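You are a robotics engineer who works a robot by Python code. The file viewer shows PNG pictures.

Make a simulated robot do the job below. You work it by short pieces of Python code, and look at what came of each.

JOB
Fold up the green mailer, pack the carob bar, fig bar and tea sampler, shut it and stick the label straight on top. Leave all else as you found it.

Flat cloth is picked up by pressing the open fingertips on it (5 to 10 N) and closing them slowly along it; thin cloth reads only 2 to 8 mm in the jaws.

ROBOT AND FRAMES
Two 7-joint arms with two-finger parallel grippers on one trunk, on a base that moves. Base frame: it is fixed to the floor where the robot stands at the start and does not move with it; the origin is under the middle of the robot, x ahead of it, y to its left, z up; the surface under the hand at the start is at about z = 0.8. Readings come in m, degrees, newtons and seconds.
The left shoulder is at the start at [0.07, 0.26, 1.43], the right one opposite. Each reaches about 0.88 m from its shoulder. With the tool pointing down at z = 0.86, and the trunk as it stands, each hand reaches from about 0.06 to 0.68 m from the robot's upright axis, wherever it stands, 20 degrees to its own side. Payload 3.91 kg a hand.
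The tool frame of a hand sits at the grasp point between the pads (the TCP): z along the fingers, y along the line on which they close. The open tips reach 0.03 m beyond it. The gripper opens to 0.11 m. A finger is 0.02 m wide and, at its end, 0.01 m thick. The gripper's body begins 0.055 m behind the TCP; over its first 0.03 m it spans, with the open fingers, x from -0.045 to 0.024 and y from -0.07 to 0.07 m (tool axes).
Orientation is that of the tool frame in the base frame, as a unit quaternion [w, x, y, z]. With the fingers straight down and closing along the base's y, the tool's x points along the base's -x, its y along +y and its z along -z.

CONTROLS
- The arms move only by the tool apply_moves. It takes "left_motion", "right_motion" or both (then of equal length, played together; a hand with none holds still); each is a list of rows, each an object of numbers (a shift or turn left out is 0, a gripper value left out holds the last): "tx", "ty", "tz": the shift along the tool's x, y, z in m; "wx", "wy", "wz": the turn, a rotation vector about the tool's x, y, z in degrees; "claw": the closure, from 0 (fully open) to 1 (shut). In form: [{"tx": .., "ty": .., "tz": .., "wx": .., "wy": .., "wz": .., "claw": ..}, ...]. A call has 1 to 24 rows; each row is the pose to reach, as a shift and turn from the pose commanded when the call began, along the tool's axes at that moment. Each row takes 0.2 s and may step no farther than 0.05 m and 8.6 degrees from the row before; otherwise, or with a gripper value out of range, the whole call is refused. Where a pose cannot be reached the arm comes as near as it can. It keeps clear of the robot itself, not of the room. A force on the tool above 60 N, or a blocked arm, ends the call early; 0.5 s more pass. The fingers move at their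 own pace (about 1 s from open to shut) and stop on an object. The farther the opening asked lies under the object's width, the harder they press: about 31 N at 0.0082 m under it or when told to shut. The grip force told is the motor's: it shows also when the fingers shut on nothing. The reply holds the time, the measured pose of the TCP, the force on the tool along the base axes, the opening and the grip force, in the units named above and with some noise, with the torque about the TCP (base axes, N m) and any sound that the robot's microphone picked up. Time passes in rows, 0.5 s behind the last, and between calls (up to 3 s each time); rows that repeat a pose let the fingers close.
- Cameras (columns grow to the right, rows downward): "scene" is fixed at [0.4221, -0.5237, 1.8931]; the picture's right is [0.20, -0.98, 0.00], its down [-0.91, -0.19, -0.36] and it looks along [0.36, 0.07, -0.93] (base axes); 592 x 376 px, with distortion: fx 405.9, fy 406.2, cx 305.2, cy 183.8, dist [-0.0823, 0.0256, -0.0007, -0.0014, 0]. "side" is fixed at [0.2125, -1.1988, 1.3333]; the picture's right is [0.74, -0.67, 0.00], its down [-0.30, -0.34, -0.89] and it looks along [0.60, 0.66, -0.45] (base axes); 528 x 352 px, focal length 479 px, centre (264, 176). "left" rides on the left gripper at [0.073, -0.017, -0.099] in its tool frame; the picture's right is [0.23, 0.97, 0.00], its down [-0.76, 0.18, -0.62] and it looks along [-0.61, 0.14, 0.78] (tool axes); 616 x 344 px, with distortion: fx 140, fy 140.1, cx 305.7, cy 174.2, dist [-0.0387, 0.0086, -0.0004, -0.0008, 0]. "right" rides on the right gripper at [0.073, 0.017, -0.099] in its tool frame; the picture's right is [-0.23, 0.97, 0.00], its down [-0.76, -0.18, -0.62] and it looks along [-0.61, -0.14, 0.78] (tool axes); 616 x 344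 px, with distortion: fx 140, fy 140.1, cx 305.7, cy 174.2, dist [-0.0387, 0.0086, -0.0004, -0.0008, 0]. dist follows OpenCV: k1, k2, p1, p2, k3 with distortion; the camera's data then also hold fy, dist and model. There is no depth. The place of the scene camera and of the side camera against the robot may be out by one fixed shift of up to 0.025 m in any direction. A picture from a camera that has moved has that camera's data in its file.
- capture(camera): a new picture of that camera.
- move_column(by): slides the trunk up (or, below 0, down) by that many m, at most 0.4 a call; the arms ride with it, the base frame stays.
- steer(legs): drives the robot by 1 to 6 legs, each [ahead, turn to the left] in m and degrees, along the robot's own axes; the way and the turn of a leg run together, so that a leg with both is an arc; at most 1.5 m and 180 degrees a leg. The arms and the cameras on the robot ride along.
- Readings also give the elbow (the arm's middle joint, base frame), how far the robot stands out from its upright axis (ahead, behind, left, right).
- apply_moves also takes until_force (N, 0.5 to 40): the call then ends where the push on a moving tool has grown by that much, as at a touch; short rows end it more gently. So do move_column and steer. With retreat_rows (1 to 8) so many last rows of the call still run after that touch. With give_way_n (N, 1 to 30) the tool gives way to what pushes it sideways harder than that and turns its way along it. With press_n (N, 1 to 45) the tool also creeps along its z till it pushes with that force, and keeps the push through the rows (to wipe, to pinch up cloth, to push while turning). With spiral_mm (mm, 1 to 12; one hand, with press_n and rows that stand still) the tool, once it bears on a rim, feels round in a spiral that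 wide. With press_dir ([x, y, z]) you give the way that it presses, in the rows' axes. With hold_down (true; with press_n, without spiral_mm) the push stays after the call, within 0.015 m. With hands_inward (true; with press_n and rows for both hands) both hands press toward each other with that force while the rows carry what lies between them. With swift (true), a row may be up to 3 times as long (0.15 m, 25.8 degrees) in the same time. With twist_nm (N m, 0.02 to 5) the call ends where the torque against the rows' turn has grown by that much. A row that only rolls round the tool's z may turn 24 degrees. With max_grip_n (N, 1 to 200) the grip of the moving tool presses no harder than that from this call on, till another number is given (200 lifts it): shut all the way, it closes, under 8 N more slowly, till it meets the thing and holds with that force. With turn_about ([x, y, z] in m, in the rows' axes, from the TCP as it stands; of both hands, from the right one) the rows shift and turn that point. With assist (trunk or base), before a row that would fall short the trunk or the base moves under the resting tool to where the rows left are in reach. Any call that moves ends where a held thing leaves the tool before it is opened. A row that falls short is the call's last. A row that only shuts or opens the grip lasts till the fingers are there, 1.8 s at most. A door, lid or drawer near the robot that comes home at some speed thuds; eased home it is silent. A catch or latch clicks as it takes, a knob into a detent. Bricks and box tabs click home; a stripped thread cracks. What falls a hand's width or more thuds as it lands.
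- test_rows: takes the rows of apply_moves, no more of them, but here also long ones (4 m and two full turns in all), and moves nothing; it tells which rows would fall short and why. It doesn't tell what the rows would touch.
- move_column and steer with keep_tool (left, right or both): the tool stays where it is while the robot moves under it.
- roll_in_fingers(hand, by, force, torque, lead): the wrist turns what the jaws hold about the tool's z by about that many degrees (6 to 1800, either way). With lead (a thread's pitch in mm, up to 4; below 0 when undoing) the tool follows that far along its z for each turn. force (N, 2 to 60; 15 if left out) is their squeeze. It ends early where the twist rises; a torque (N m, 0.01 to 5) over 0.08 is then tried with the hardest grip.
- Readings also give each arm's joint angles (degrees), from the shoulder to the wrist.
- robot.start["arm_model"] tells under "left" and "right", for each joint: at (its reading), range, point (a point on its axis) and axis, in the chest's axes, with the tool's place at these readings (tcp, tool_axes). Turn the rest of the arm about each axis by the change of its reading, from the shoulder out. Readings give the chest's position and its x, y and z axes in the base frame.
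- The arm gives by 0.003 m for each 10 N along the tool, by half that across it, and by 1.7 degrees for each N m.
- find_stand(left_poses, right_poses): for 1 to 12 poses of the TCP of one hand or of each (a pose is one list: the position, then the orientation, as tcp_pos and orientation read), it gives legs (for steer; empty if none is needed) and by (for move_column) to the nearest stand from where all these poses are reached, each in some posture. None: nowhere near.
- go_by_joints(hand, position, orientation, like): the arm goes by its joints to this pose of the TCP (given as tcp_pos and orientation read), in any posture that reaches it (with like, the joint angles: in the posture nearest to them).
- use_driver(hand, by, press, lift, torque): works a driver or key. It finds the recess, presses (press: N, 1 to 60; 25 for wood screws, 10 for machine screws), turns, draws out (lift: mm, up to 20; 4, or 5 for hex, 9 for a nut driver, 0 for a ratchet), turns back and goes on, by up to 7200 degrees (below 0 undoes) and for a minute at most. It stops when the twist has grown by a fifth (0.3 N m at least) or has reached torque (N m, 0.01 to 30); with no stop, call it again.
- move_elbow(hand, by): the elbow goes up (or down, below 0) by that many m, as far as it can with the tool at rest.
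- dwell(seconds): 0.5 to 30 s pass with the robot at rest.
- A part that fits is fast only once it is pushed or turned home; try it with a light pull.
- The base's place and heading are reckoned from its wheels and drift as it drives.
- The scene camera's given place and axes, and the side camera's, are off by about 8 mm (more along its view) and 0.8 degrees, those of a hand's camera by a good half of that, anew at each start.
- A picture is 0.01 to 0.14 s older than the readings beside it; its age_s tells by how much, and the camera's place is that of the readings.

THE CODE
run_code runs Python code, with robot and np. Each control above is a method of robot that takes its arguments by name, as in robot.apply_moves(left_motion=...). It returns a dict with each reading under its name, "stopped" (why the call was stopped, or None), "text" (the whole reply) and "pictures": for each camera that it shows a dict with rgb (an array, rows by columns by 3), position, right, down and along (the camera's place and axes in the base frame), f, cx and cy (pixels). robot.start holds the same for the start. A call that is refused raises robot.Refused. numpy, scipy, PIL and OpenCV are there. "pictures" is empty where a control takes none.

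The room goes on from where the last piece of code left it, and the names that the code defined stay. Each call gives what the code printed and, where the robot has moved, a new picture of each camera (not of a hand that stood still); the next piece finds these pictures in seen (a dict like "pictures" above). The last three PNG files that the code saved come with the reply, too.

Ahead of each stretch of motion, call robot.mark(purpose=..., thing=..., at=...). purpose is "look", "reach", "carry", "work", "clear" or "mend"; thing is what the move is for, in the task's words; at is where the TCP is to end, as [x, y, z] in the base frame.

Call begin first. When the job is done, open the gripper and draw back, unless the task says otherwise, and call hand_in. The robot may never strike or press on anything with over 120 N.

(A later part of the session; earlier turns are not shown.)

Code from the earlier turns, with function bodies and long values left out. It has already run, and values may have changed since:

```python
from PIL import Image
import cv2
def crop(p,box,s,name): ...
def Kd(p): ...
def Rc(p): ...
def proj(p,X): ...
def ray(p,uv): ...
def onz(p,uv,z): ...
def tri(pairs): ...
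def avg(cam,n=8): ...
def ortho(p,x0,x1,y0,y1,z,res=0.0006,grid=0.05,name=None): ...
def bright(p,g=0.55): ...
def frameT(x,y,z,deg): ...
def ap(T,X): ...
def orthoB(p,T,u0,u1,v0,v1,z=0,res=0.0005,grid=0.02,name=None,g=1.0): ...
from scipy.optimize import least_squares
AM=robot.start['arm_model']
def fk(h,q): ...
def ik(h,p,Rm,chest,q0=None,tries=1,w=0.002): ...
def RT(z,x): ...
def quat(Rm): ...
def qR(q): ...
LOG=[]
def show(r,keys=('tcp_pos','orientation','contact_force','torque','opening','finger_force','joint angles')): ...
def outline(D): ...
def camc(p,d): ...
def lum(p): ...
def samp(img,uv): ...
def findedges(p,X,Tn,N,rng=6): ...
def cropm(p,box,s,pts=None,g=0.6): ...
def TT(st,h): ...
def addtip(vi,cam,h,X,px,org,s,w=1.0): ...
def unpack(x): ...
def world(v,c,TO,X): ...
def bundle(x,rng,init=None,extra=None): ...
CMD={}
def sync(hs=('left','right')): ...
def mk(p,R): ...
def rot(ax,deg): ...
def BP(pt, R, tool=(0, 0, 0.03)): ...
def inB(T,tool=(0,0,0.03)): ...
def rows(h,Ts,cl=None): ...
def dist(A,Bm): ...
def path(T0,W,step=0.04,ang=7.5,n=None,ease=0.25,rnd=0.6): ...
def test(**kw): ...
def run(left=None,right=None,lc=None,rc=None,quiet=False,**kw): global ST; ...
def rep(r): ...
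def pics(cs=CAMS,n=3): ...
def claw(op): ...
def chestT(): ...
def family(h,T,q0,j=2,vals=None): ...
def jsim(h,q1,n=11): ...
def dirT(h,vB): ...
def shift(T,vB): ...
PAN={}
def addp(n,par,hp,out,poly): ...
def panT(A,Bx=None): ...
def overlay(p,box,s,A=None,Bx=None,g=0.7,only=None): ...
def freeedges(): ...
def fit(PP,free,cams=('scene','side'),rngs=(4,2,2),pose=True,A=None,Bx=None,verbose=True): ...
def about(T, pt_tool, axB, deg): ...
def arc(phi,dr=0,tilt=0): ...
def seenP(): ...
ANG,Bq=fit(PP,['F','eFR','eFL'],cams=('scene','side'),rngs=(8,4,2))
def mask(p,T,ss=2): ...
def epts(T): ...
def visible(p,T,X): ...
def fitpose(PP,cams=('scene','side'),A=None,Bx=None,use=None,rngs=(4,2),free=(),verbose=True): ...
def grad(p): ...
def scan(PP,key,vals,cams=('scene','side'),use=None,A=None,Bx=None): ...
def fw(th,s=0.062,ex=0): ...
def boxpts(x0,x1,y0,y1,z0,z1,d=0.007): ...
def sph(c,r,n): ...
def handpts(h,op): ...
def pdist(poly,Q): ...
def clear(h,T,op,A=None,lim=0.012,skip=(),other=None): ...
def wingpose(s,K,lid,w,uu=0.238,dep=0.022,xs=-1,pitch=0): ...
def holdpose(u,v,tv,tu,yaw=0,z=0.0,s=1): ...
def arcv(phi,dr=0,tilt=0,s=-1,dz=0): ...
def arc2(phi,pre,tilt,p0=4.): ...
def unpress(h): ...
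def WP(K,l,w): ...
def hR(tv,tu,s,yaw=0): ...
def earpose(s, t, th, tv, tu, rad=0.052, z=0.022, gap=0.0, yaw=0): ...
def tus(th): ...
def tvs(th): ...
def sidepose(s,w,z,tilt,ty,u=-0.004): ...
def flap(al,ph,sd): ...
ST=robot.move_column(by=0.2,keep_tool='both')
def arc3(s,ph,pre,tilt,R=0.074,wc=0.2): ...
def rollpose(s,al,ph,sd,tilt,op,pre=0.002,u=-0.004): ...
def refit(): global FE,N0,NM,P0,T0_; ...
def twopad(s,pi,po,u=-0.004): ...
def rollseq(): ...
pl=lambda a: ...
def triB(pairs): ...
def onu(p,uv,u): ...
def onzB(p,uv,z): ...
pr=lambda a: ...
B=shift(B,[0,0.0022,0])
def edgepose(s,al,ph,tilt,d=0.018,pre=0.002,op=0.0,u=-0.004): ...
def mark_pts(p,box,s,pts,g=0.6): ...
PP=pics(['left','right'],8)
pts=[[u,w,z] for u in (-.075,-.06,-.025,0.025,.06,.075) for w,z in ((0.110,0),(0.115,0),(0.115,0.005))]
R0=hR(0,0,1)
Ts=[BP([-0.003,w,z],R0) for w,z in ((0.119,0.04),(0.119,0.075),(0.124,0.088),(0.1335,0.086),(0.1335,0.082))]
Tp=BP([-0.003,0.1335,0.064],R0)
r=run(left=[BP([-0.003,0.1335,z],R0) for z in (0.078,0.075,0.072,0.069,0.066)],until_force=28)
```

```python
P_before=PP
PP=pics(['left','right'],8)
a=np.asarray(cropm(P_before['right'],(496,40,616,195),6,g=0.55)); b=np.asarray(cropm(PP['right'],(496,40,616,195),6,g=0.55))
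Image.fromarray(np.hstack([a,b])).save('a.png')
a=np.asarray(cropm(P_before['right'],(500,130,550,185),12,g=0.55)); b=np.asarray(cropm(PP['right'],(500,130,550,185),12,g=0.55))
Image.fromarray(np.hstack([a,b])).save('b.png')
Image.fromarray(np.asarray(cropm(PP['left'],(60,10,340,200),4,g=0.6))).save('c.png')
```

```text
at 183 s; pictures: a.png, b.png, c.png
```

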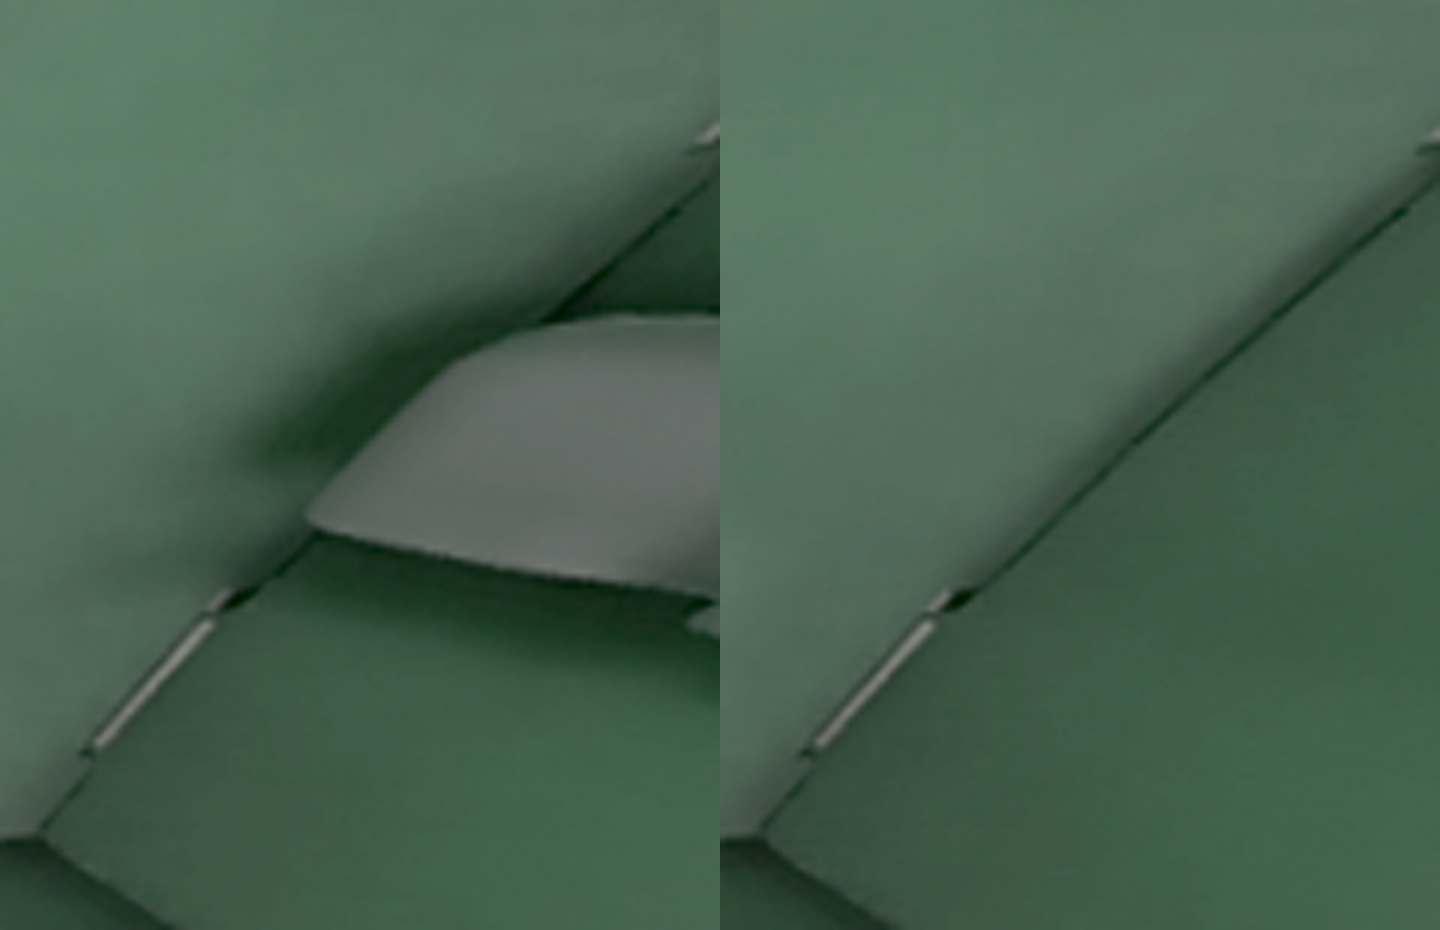

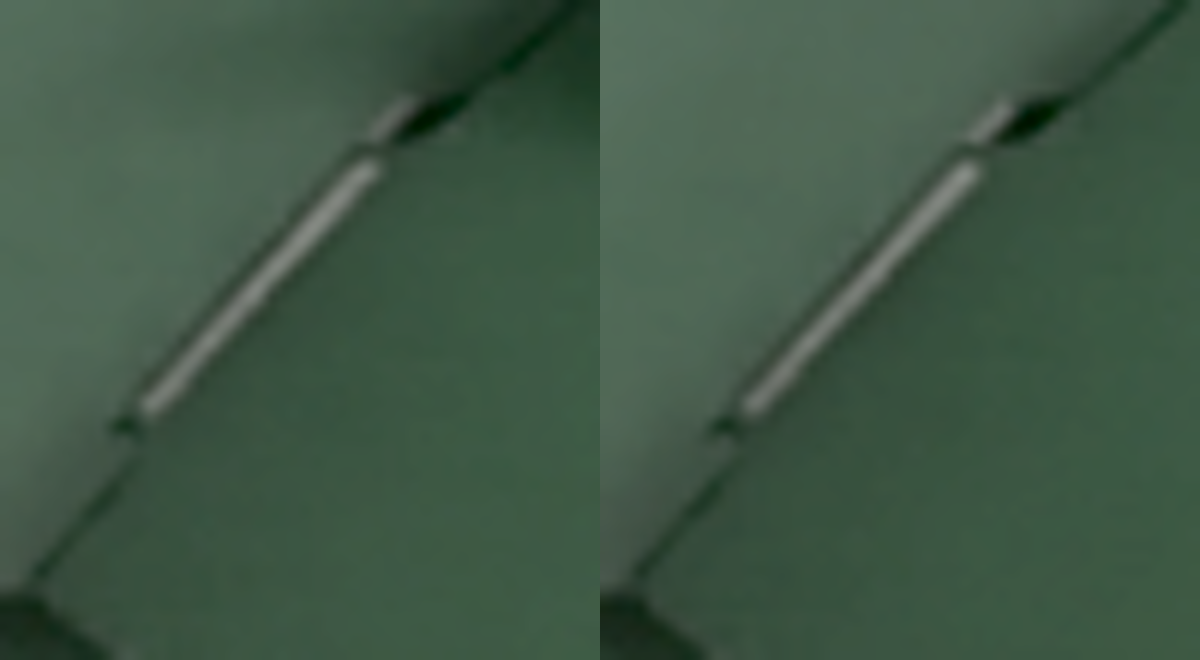

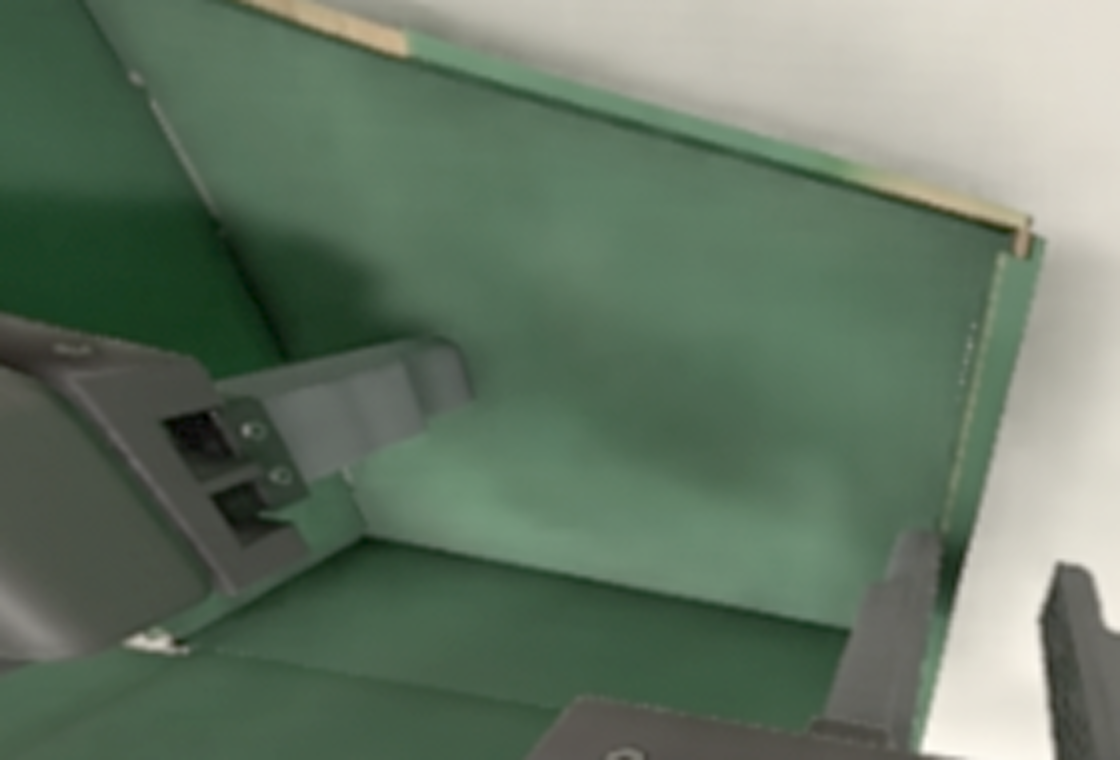

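```python
def rect(p,s,u0=-0.085,u1=0.085,w0=0.100,w1=0.130,res=0.00015,z=0.0,g=0.55):
    us=np.arange(u0,u1,res); ws=np.arange(w0,w1,res)
    U,W=np.meshgrid(us,ws); X=ap(B,np.c_[U.ravel(),s*W.ravel(),np.full(U.size,z)])
    uv=proj(p,X).astype(np.float32).reshape(len(ws),len(us),2)
    im=cv2.remap(p['rgb'],uv[...,0],uv[...,1],cv2.INTER_CUBIC)
    im=(255*(im/255.)**g).astype(np.uint8)
    for w in (0.105,0.11,0.115,0.12,0.125):
        im[int((w-w0)/res),::40]=(255,0,0)
    return im
ims=[rect(PP['right'],-1),rect(P_before['left'],1),rect(PP['left'],1),rect(PP['right'],1),rect(P_before['left'],-1),rect(PP['left'],-1)]
Image.fromarray(np.vstack([np.pad(i,((0,4),(0,0),(0,0))) for i in ims])).save('a.png')
for c,p in (('right',PP['right']),('leftbefore',P_before['left']),('left',PP['left'])): print(c,(ap(np.linalg.inv(B),np.array(p['position']))*1000).round(0))
r0=robot.capture(camera='left'); print(r0['text'])
```

```text
right [-75. -78. 127.]
leftbefore [-82. 100. 146.]
left [-79. 114. 206.]
taken
at 183 s; pictures: a.png
```

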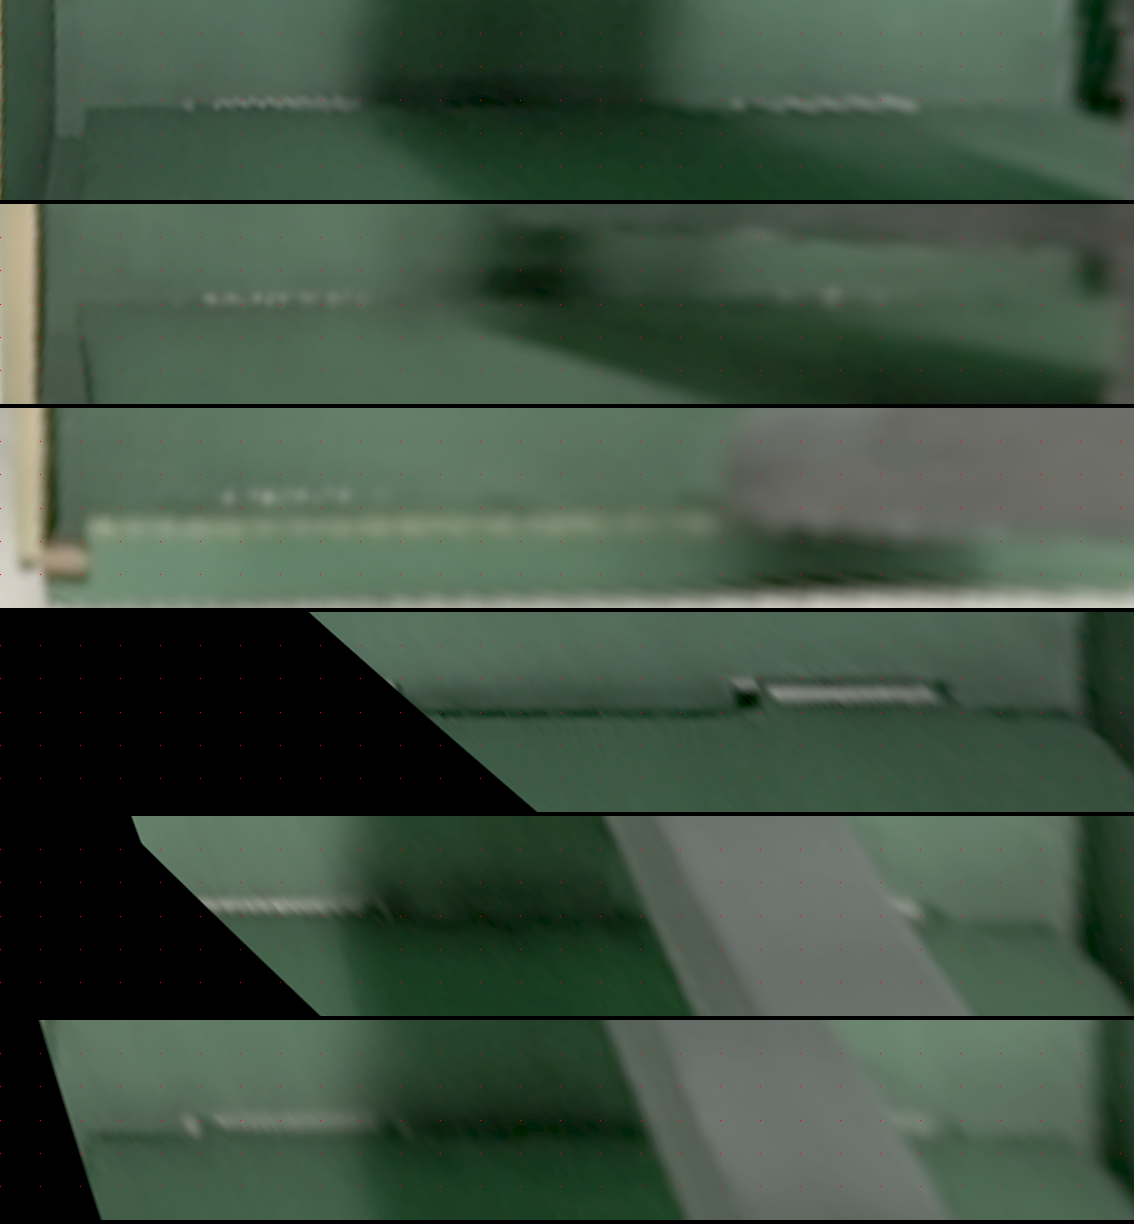

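```python
R1=hR(-2.5,0,1)
Ts=[BP([-0.003,0.1335,0.081],hR(0,0,1)),BP([-0.003,0.121,0.084],hR(-1,0,1)),BP([-0.003,0.119,0.065],hR(-2,0,1)),BP([-0.003,0.120,0.032],R1),BP([-0.003,0.1205,0.010],R1),BP([-0.003,0.1205,0.005],R1),BP([-0.003,0.1205,0.005],R1)]
t=test(left=Ts)
robot.mark(purpose='mend',thing='tabs of the left side wall',at=[float(x) for x in Ts[-1][:3,3]])
r=run(left=Ts,lc=[claw(0.03)]*6+[1])
print(r.get('heard'))
P3=pics(['left','right'],8)
Image.fromarray(np.vstack([np.pad(i,((0,4),(0,0),(0,0))) for i in [rect(PP['right'],1),rect(P3['right'],1),rect(P3['left'],-1),rect(P3['left'],1)]])).save('a.png')
```

```text
every row is in reach
t 185.6 stopped: None ["left joints allow a turn about the tool's z of: [350.0, -190.0]"]
  left tipB [ -4.5 120.8   5.3] F_B [-1.1  4.1 -0.2] Tq [-1.13, -0.02, -0.05] op 0.0092 g 31.1 err [-1.6  1.2  0.3] 1.6 q [  58   11 -102   71  -63  -24  151]
  right tipB [ -0.2 -99.1   1.9] F_B [-2.3 -4.1 25.2] Tq [0.75, 0.16, 0.09] op 0.0691 g 0.1 err [ 0.4  0.1 -1.8] 0.4 q [  65    6 -117   68  -56  -14  151]
None
at 186 s; pictures: scene, left, side, a.png
```

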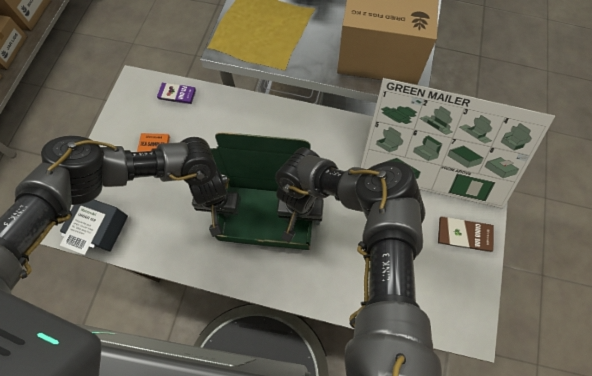

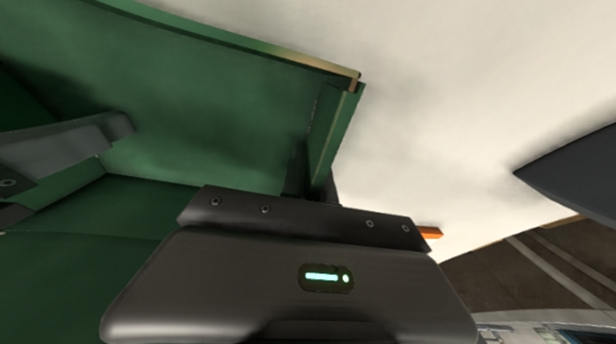

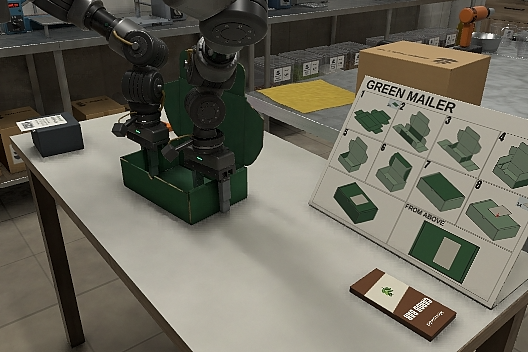

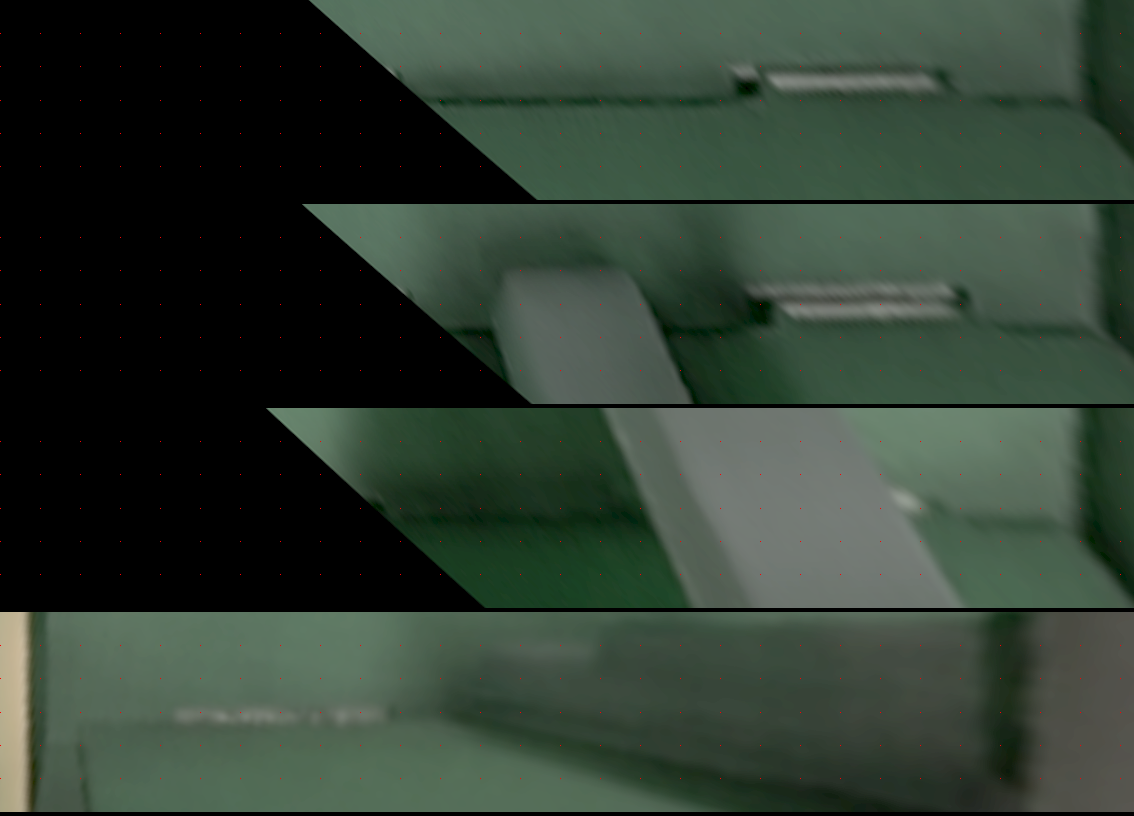

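```python
Ts=[BP([-0.003,0.1208,0.003],hR(-1.5,0,1)),BP([-0.003,0.1208,0.003],hR(-1.5,0,1)),BP([-0.003,0.1205,0.004],hR(-1,0,1)),BP([-0.003,0.120,0.006],hR(0,0,1))]
r=run(left=Ts,lc=[1,claw(0.012),claw(0.022),claw(0.03)])
print(r.get('heard'))
P4=pics(['left','right'],8)
Image.fromarray(np.vstack([np.pad(i,((0,4),(0,0),(0,0))) for i in [rect(PP['right'],1),rect(P3['right'],1),rect(P4['right'],1),rect(P4['left'],-1),rect(P4['left'],1)]])).save('a.png')
```

```text
t 187.1 stopped: None ["left joints allow a turn about the tool's z of: [350.0, -190.0]"]
  left tipB [ -4.6 119.1   4.8] F_B [ 0.4 -1.2  0. ] Tq [-0.01, 0.0, -0.03] op 0.0304 g 0.0 err [-1.7 -0.8 -1.2] 0.4 q [  58   11 -102   72  -62  -24  151]
  right tipB [  0.  -99.2   1.8] F_B [-2.9 -5.1 25. ] Tq [0.78, 0.21, 0.11] op 0.0691 g 0.0 err [ 0.5 -0.  -1.9] 0.2 q [  65    6 -117   68  -56  -14  151]
None
at 187 s; pictures: scene, left, side, a.png
```

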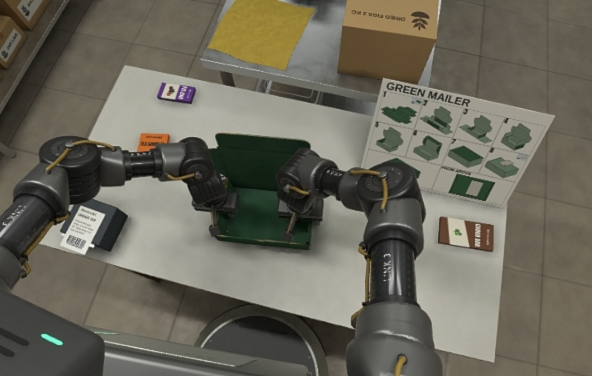

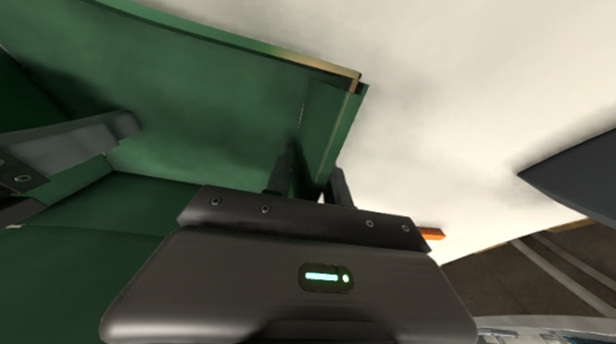

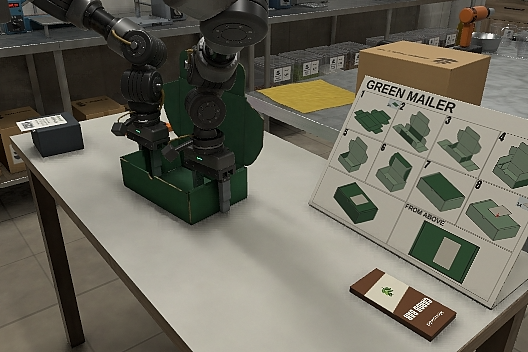

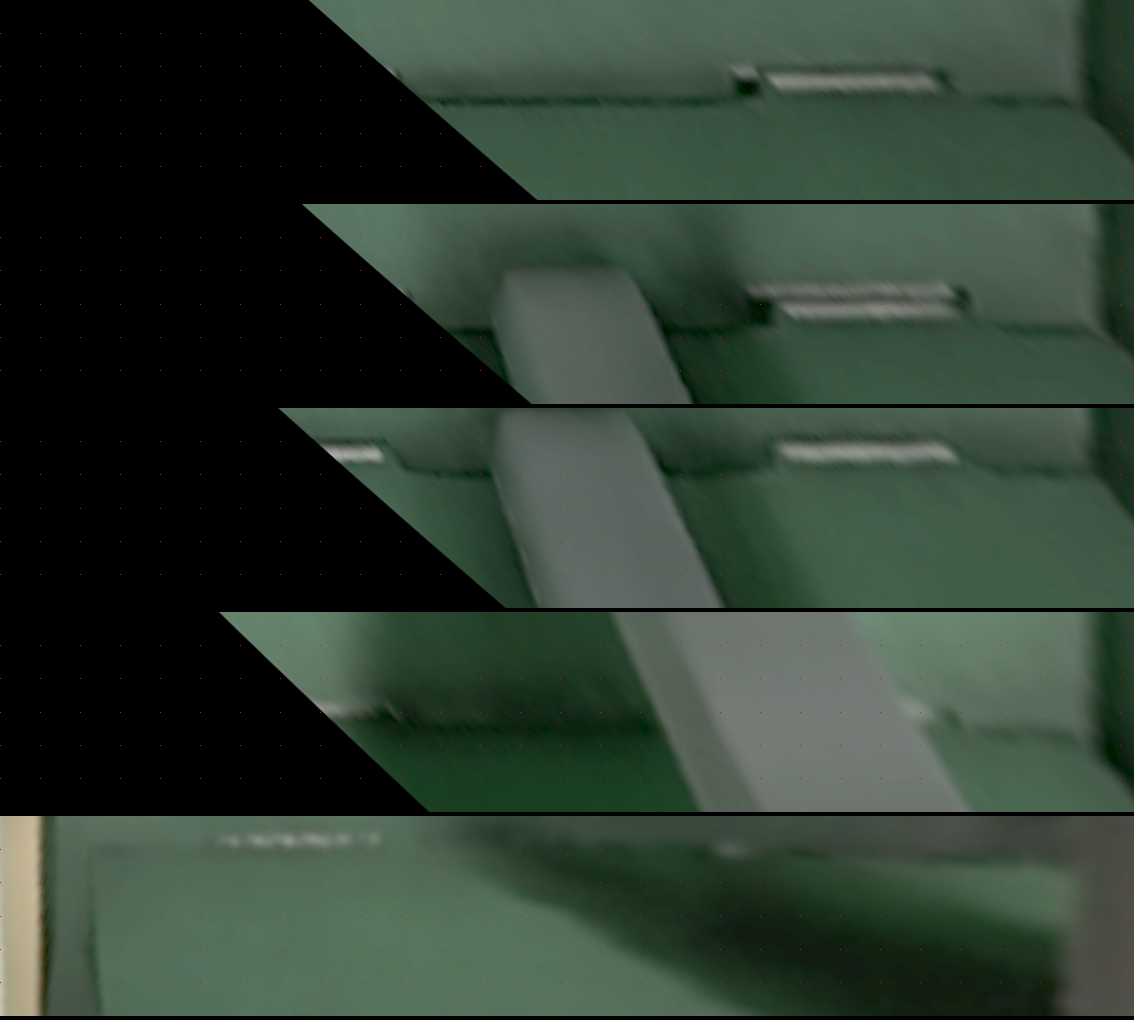

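```python
Ts=[BP([u,0.1203,z],hR(tv,tu,1)) for u,z,tv,tu in ((0.002,0.009,-0.5,8),(0.009,0.013,-1,16),(0.015,0.016,-1.5,24),(0.015,0.016,-1.5,24))]
Os=[0.027,0.022,0.016,0]
Tp=BP([0.015,0.1203,-0.006],hR(-1.5,24,1))
for T,o in zip(Ts,Os): print((inB(T)*1000).round(0),round(o,4),clear('left',T,max(o,0.01),A=dict(ANG,sL=90,iL=180),skip=('sL','iL','eFL','eKL'),other=('right',CMD['right'],0.069)))
t=test(left=Ts+[Tp])
if 'every row is in reach' in t['text']:
    robot.mark(purpose='mend',thing='tabs of the left side wall',at=[float(x) for x in BP([0.015,0.1203,0.009],hR(-1.5,24,1))[:3,3]])
    r=run(left=Ts,lc=[claw(o) for o in Os],max_grip_n=12)
    print(r.get('heard'))
    P5=pics(['left','right'],8)
    Image.fromarray(np.vstack([np.pad(i,((0,4),(0,0),(0,0))) for i in [rect(PP['right'],1),rect(P3['right'],1),rect(P5['right'],1),rect(P5['left'],1)]])).save('a.png')
```

```text
[  2. 120.   9.] 0.027 [('f+', 'table', 9), ('f-', 'table', 9), ('f-', 'floor', 7)]
[  9. 120.  13.] 0.022 [('f+', 'table', 12), ('f-', 'table', 11), ('f-', 'floor', 10)]
[ 15. 120.  16.] 0.016 [('f-', 'floor', 12)]
[ 15. 120.  16.] 0 [('f-', 'floor', 12)]
every row is in reach
t 188.8 stopped: None ["left joints allow a turn about the tool's z of: [360.0, -190.0]"]
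  left tipB [ 15.1 120.9  15.9] F_B [0.1 3.5 3.1] Tq [-0.37, 0.03, -0.24] op 0.0094 g 7.2 err [-0.1  0.9 -0.2] 0.9 q [  55   16 -105   87  -50  -55  152]
  right tipB [  1.2 -97.7   3.1] F_B [-1.4 -4.  24.9] Tq [0.82, 0.12, 0.1] op 0.0693 g 0.0 err [ 1.6  1.4 -0.6] 0.2 q [  65    6 -117   68  -56  -14  151]
None
at 189 s; pictures: scene, left, side, a.png
```

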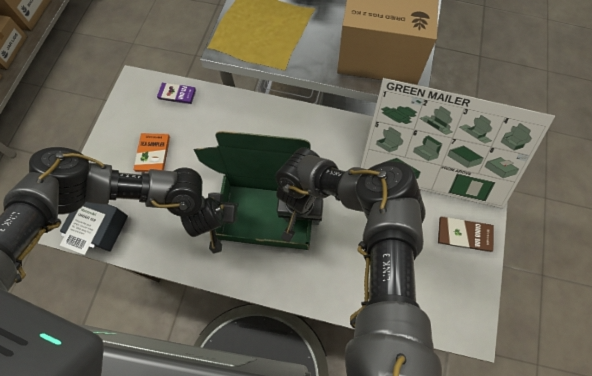

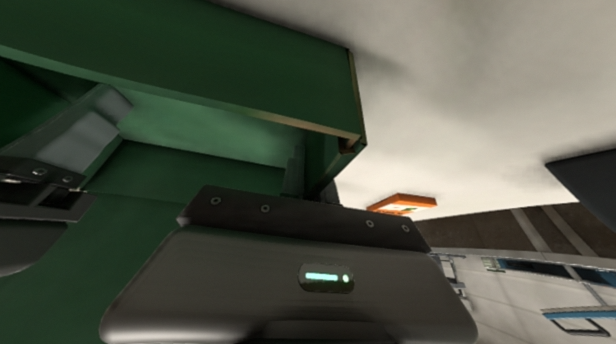

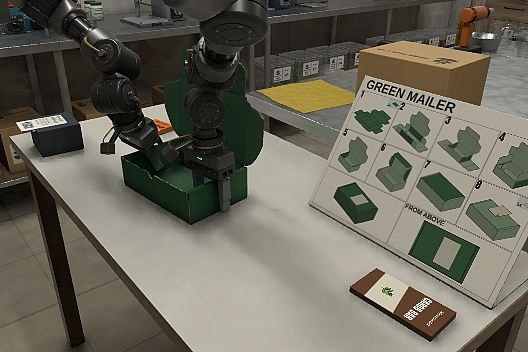

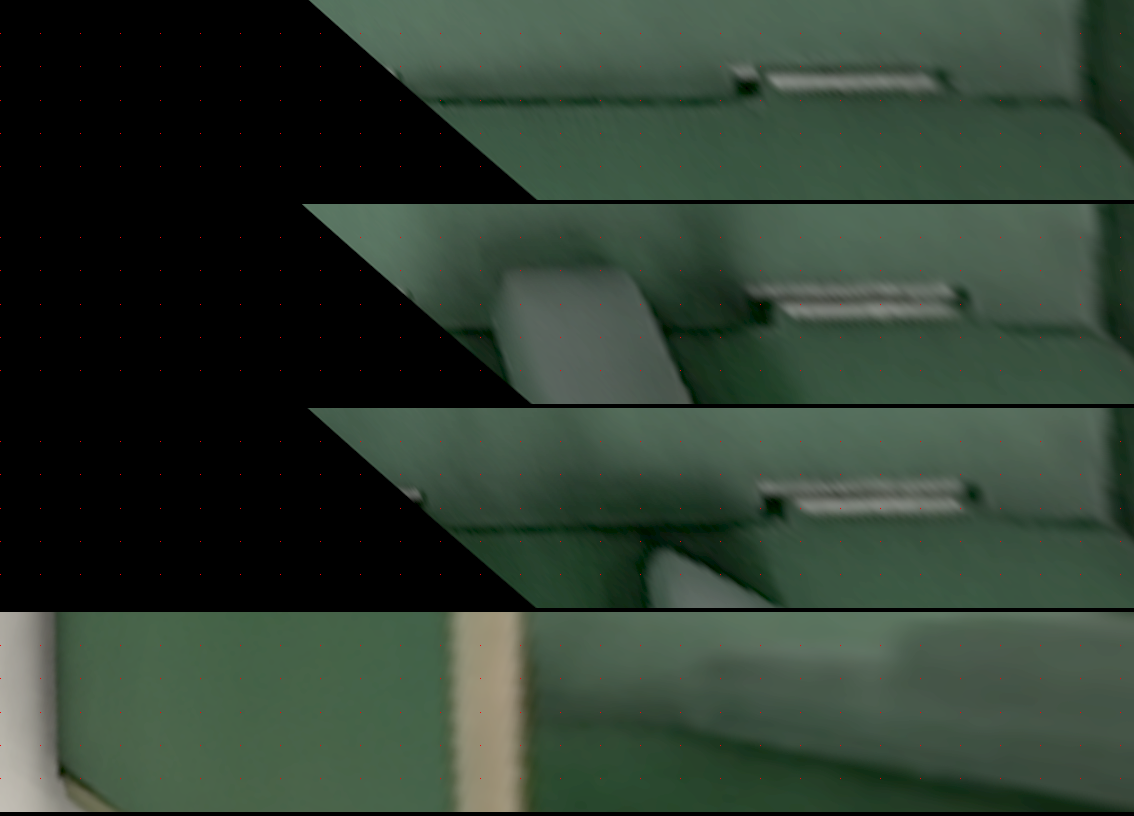

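```python
Rr=hR(-1.5,24,1)
r=run(left=[BP([0.015,0.1208,z],Rr) for z in (0.012,0.008,0.004,0.0,-0.003,-0.006,-0.008)],until_force=36)
print(r.get('heard'))
P6=pics(['left','right'],8)
Image.fromarray(np.vstack([np.pad(i,((0,4),(0,0),(0,0))) for i in [rect(P5['right'],1),rect(P6['right'],1)]])).save('a.png')
Image.fromarray(np.hstack([np.asarray(cropm(p['left'],(295,110,385,210),8,g=0.5)) for p in (P5,P6)])).save('b.png')
```

```text
t 190.7 stopped: None ["left joints allow a turn about the tool's z of: [350.0, -180.0]", 'heard: click, click']
  left tipB [ 15.5 121.    4.7] F_B [-1.2  7.4 36.5] Tq [-0.67, 0.55, -0.5] op 0.0097 g 11.5 err [ 0.5  0.9 12.7] 1.3 q [  52   16 -103   85  -46  -55  146]
  right tipB [  1.  -97.9   3.2] F_B [ 1.6 -2.3 24.1] Tq [0.81, 0.08, 0.01] op 0.0695 g 0.1 err [ 1.3  1.3 -0.5] 0.3 q [  65    6 -117   68  -56  -14  151]
click, click
at 191 s; pictures: scene, left, side, a.png, b.png
```

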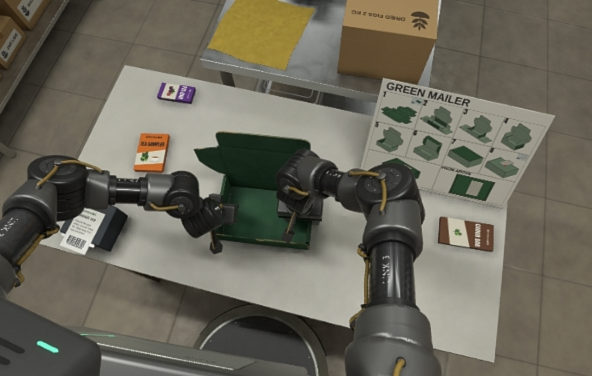

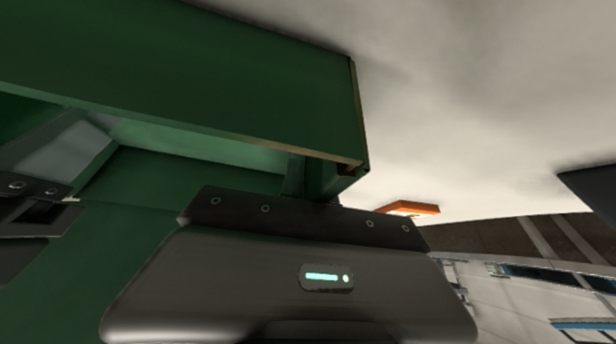

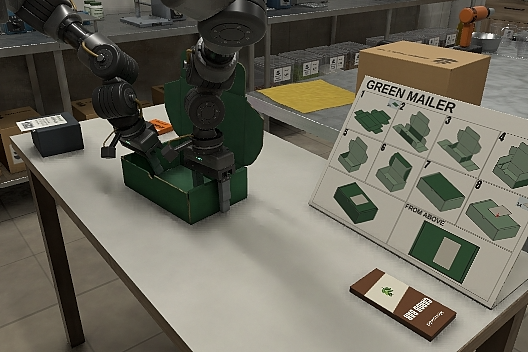

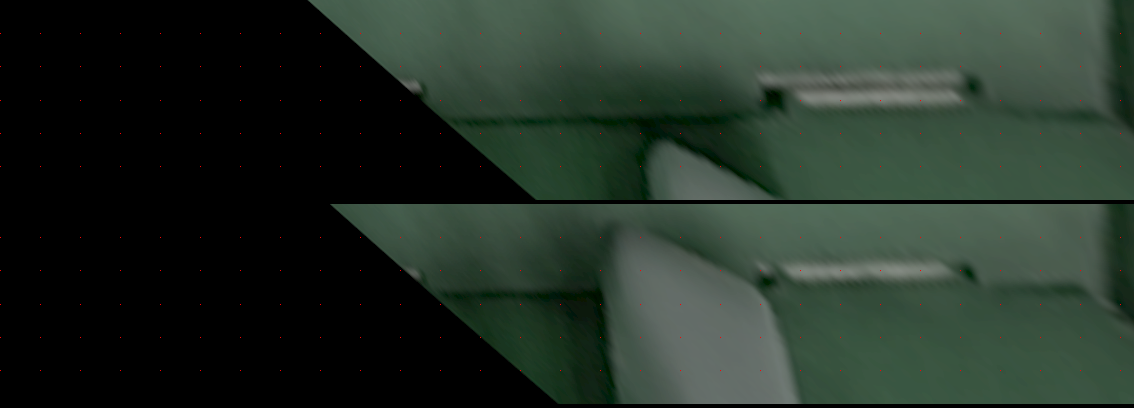

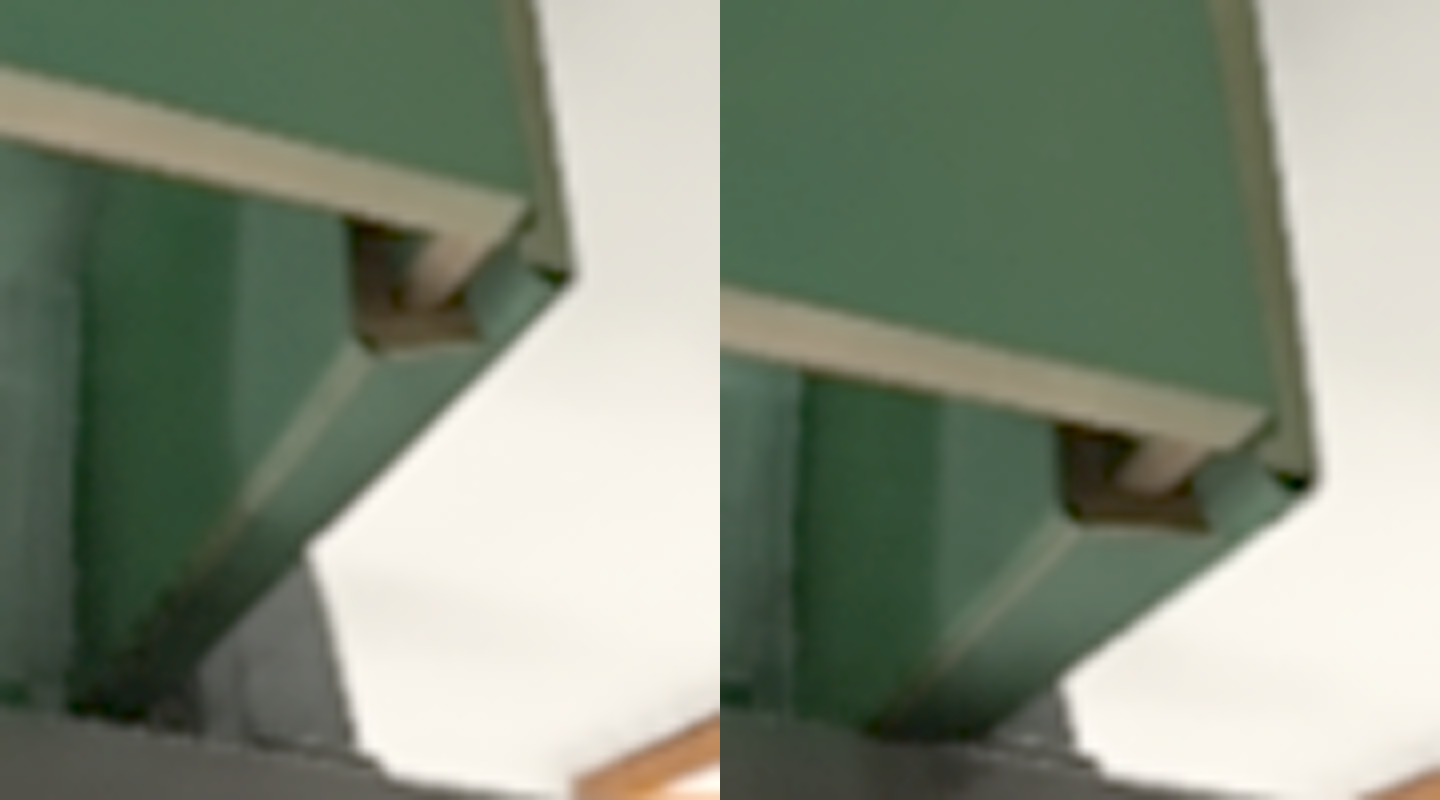

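```python
ANG.update(sL=90,iL=180)
PP=pics(['scene','side'],8)
print(PAN['wL'][3].round(4).tolist()); print(PAN['tuck'][3].round(4).tolist()); print(PAN['lid'][3].round(4).tolist()); print(PAN['F'][3].round(4).tolist())
Image.fromarray(np.asarray(cropm(PP['scene'],(120,70,220,185),9,g=0.9))).save('a.png')
Image.fromarray(np.asarray(cropm(PP['scene'],(425,200,510,265),12,g=0.9))).save('b.png')
Image.fromarray(np.asarray(cropm(PP['side'],(340,255,470,350),8,g=0.9))).save('c.png')
```

```text
[[0.156, 0.1125], [0.3015, 0.1125], [0.2784, 0.1768], [0.221, 0.1768], [0.19, 0.159], [0.168, 0.141], [0.159, 0.127]]
[[0.3075, -0.108], [0.3075, 0.108], [0.358, 0.108], [0.37, 0.102], [0.3747, 0.09], [0.3747, -0.09], [0.37, -0.102], [0.358, -0.108]]
[[0.1533, -0.1125], [0.1533, 0.1125], [0.3075, 0.1125], [0.3075, -0.1125]]
[[-0.0796, -0.1193], [-0.0796, 0.1193], [-0.1525, 0.1193], [-0.1525, 0.011], [-0.143, 0.006], [-0.143, -0.006], [-0.1525, -0.011], [-0.1525, -0.1193]]
at 191 s; pictures: a.png, b.png, c.png
```

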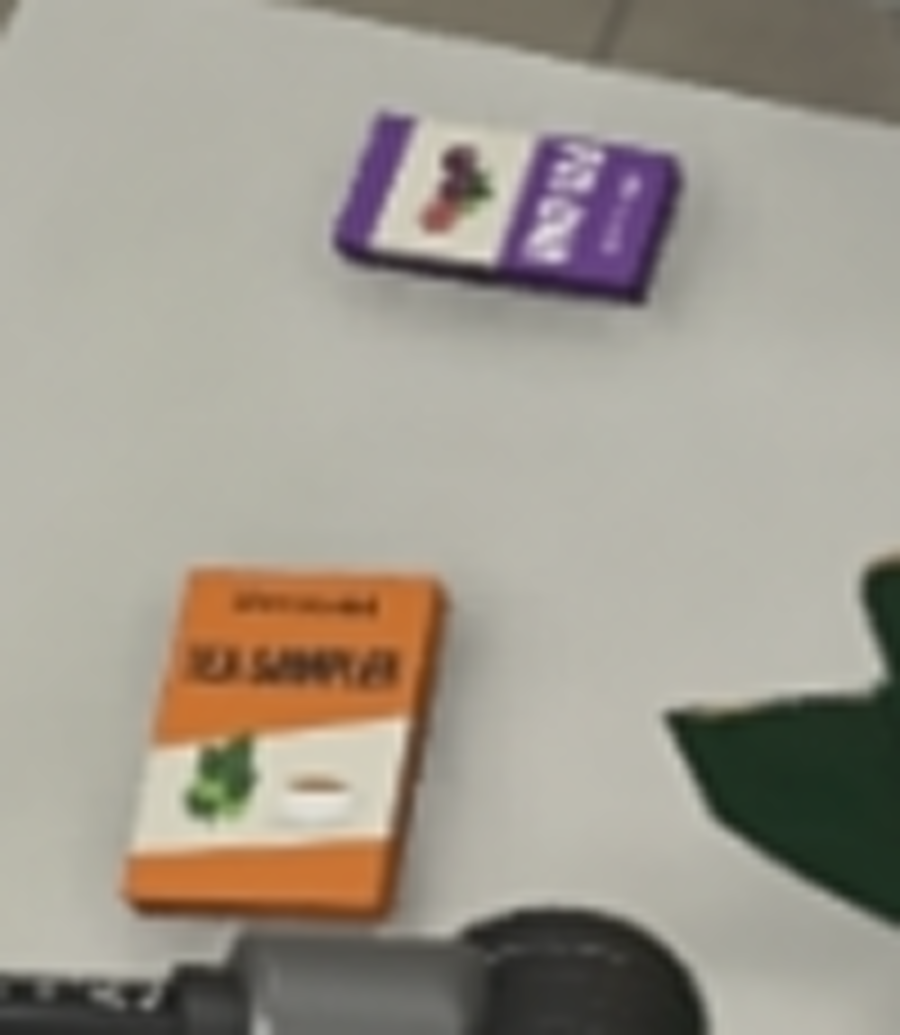

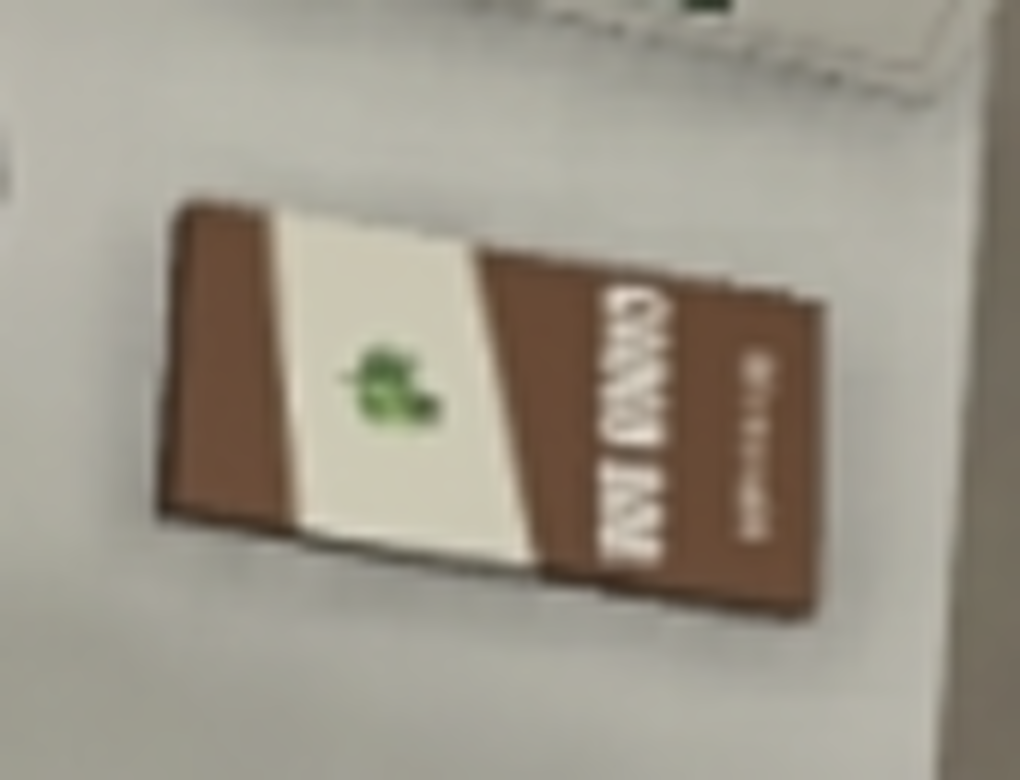

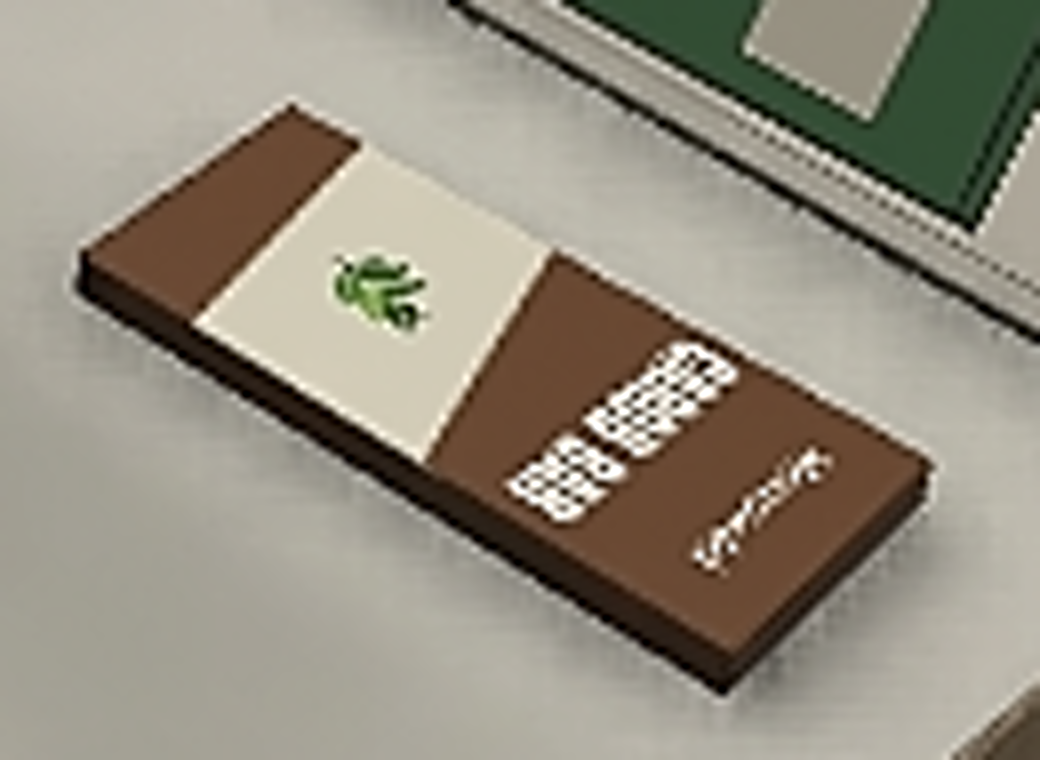

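```python
ZT=0.7998
def cpx(X,Y,box,s): return (box[0]+X/s-0.5,box[1]+Y/s-0.5)
def gcorner(g,c):
    x,y,a,lx,ly,h=g; R=rot([0,0,1],a)
    return np.array([x,y,ZT])+R@np.array([c[0]*lx/2,c[1]*ly/2,c[2]*h])
def fitgood(obs,g0):
    f=lambda g: np.concatenate([proj(p,gcorner(g,c)[None])[0]-np.array(uv) for p,uv,c in obs])
    s=least_squares(f,g0,x_scale=[.01,.01,1,.01,.01,.01]); print(s.x.round(4),'rms',np.sqrt(np.mean(s.fun**2)).round(2)); return s.x
S_,D_=PP['scene'],PP['side']
ob=lambda p,box,s,L:[(p,cpx(X,Y,box,s),c) for X,Y,c in L]
oc_s=ob(S_,(425,200),12,[(190,198,(1,1,1)),(826,300,(1,-1,1)),(818,598,(-1,-1,1)),(175,497,(-1,1,1)),(155,518,(-1,1,0)),(806,622,(-1,-1,0))])
oc_d=ob(D_,(340,255),8,[(293,101,(1,1,1)),(936,463,(1,-1,1)),(732,654,(-1,-1,1)),(80,251,(-1,1,1)),(724,697,(-1,-1,0)),(76,289,(-1,1,0))])
GD={}
fitgood(oc_s,[.775,-.915,0,.078,.155,.012]); fitgood(oc_d,[.775,-.915,0,.078,.155,.012])
GD['carob']=fitgood(oc_s+oc_d,[.775,-.915,0,.078,.155,.012])
of=ob(S_,(120,70),9,[(378,112,(1,1,1)),(676,153,(1,-1,1)),(640,284,(-1,-1,1)),(333,237,(-1,1,1)),(646,305,(-1,-1,0)),(342,258,(-1,1,0)),(683,176,(1,-1,0))])
GD['fig']=fitgood(of,[1.06,.02,0,.06,.11,.018])
ot=ob(S_,(120,70),9,[(190,567,(1,1,1)),(438,574,(1,-1,1)),(378,905,(-1,-1,1)),(120,895,(-1,1,1)),(388,921,(-1,-1,0)),(133,912,(-1,1,0)),(449,597,(1,-1,0))])
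otd=ob(D_,(70,110),9,[(487,176,(-1,1,1)),(650,237,(-1,-1,1)),(772,78,(1,1,1)),(490,216,(-1,1,0))])
fitgood(ot,[.845,.025,10,.13,.09,.02]); GD['tea']=fitgood(ot+otd,[.845,.025,10,.13,.09,.02])
for h in ('left','right'):
    print(h,AM[h]['range']); a,b,pts=fk(h,ST[h+'_joint angles']); print(ap(chestT(),np.array(pts)).round(3))
print(B[:3,3],np.degrees(np.arctan2(B[1,0],B[0,0])))
```

```text
[ 0.7726 -0.9123  1.6137  0.0718  0.1488  0.0125] rms 0.33
[ 0.7721 -0.9126  0.9545  0.074   0.1498  0.0104] rms 0.08
[ 0.7725 -0.9126  1.1578  0.0735  0.1495  0.0102] rms 0.37
[1.0517 0.0071 1.3084 0.0528 0.1109 0.0127] rms 0.23
[0.8396 0.0152 8.7548 0.1189 0.0853 0.0131] rms 0.15
[0.8394 0.0148 8.8857 0.1183 0.0853 0.0147] rms 0.2
left [[-66.0, 170.0], [-23.0, 147.0], [-147.0, 147.0], [2.0, 144.0], [-84.0, 84.0], [-115.0, 115.0], [-172.0, 172.0]]
[[ 0.303 -0.181  1.411]
 [ 0.3   -0.108  1.411]
 [ 0.385 -0.073  1.345]
 [ 0.587 -0.018  1.179]
 [ 0.654 -0.215  1.07 ]
 [ 0.627 -0.252  1.008]
 [ 0.65  -0.25   0.957]]
right [[-66.0, 170.0], [-23.0, 147.0], [-147.0, 147.0], [2.0, 144.0], [-84.0, 84.0], [-115.0, 115.0], [-172.0, 172.0]]
[[ 0.319 -0.556  1.411]
 [ 0.322 -0.628  1.411]
 [ 0.425 -0.636  1.364]
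 [ 0.661 -0.628  1.24 ]
 [ 0.738 -0.457  1.1  ]
 [ 0.721 -0.453  1.024]
 [ 0.722 -0.455  0.969]]
[ 0.7148 -0.3648  0.8015] 5.604119412250224
at 191 s; pictures: none, as the robot has not moved
```

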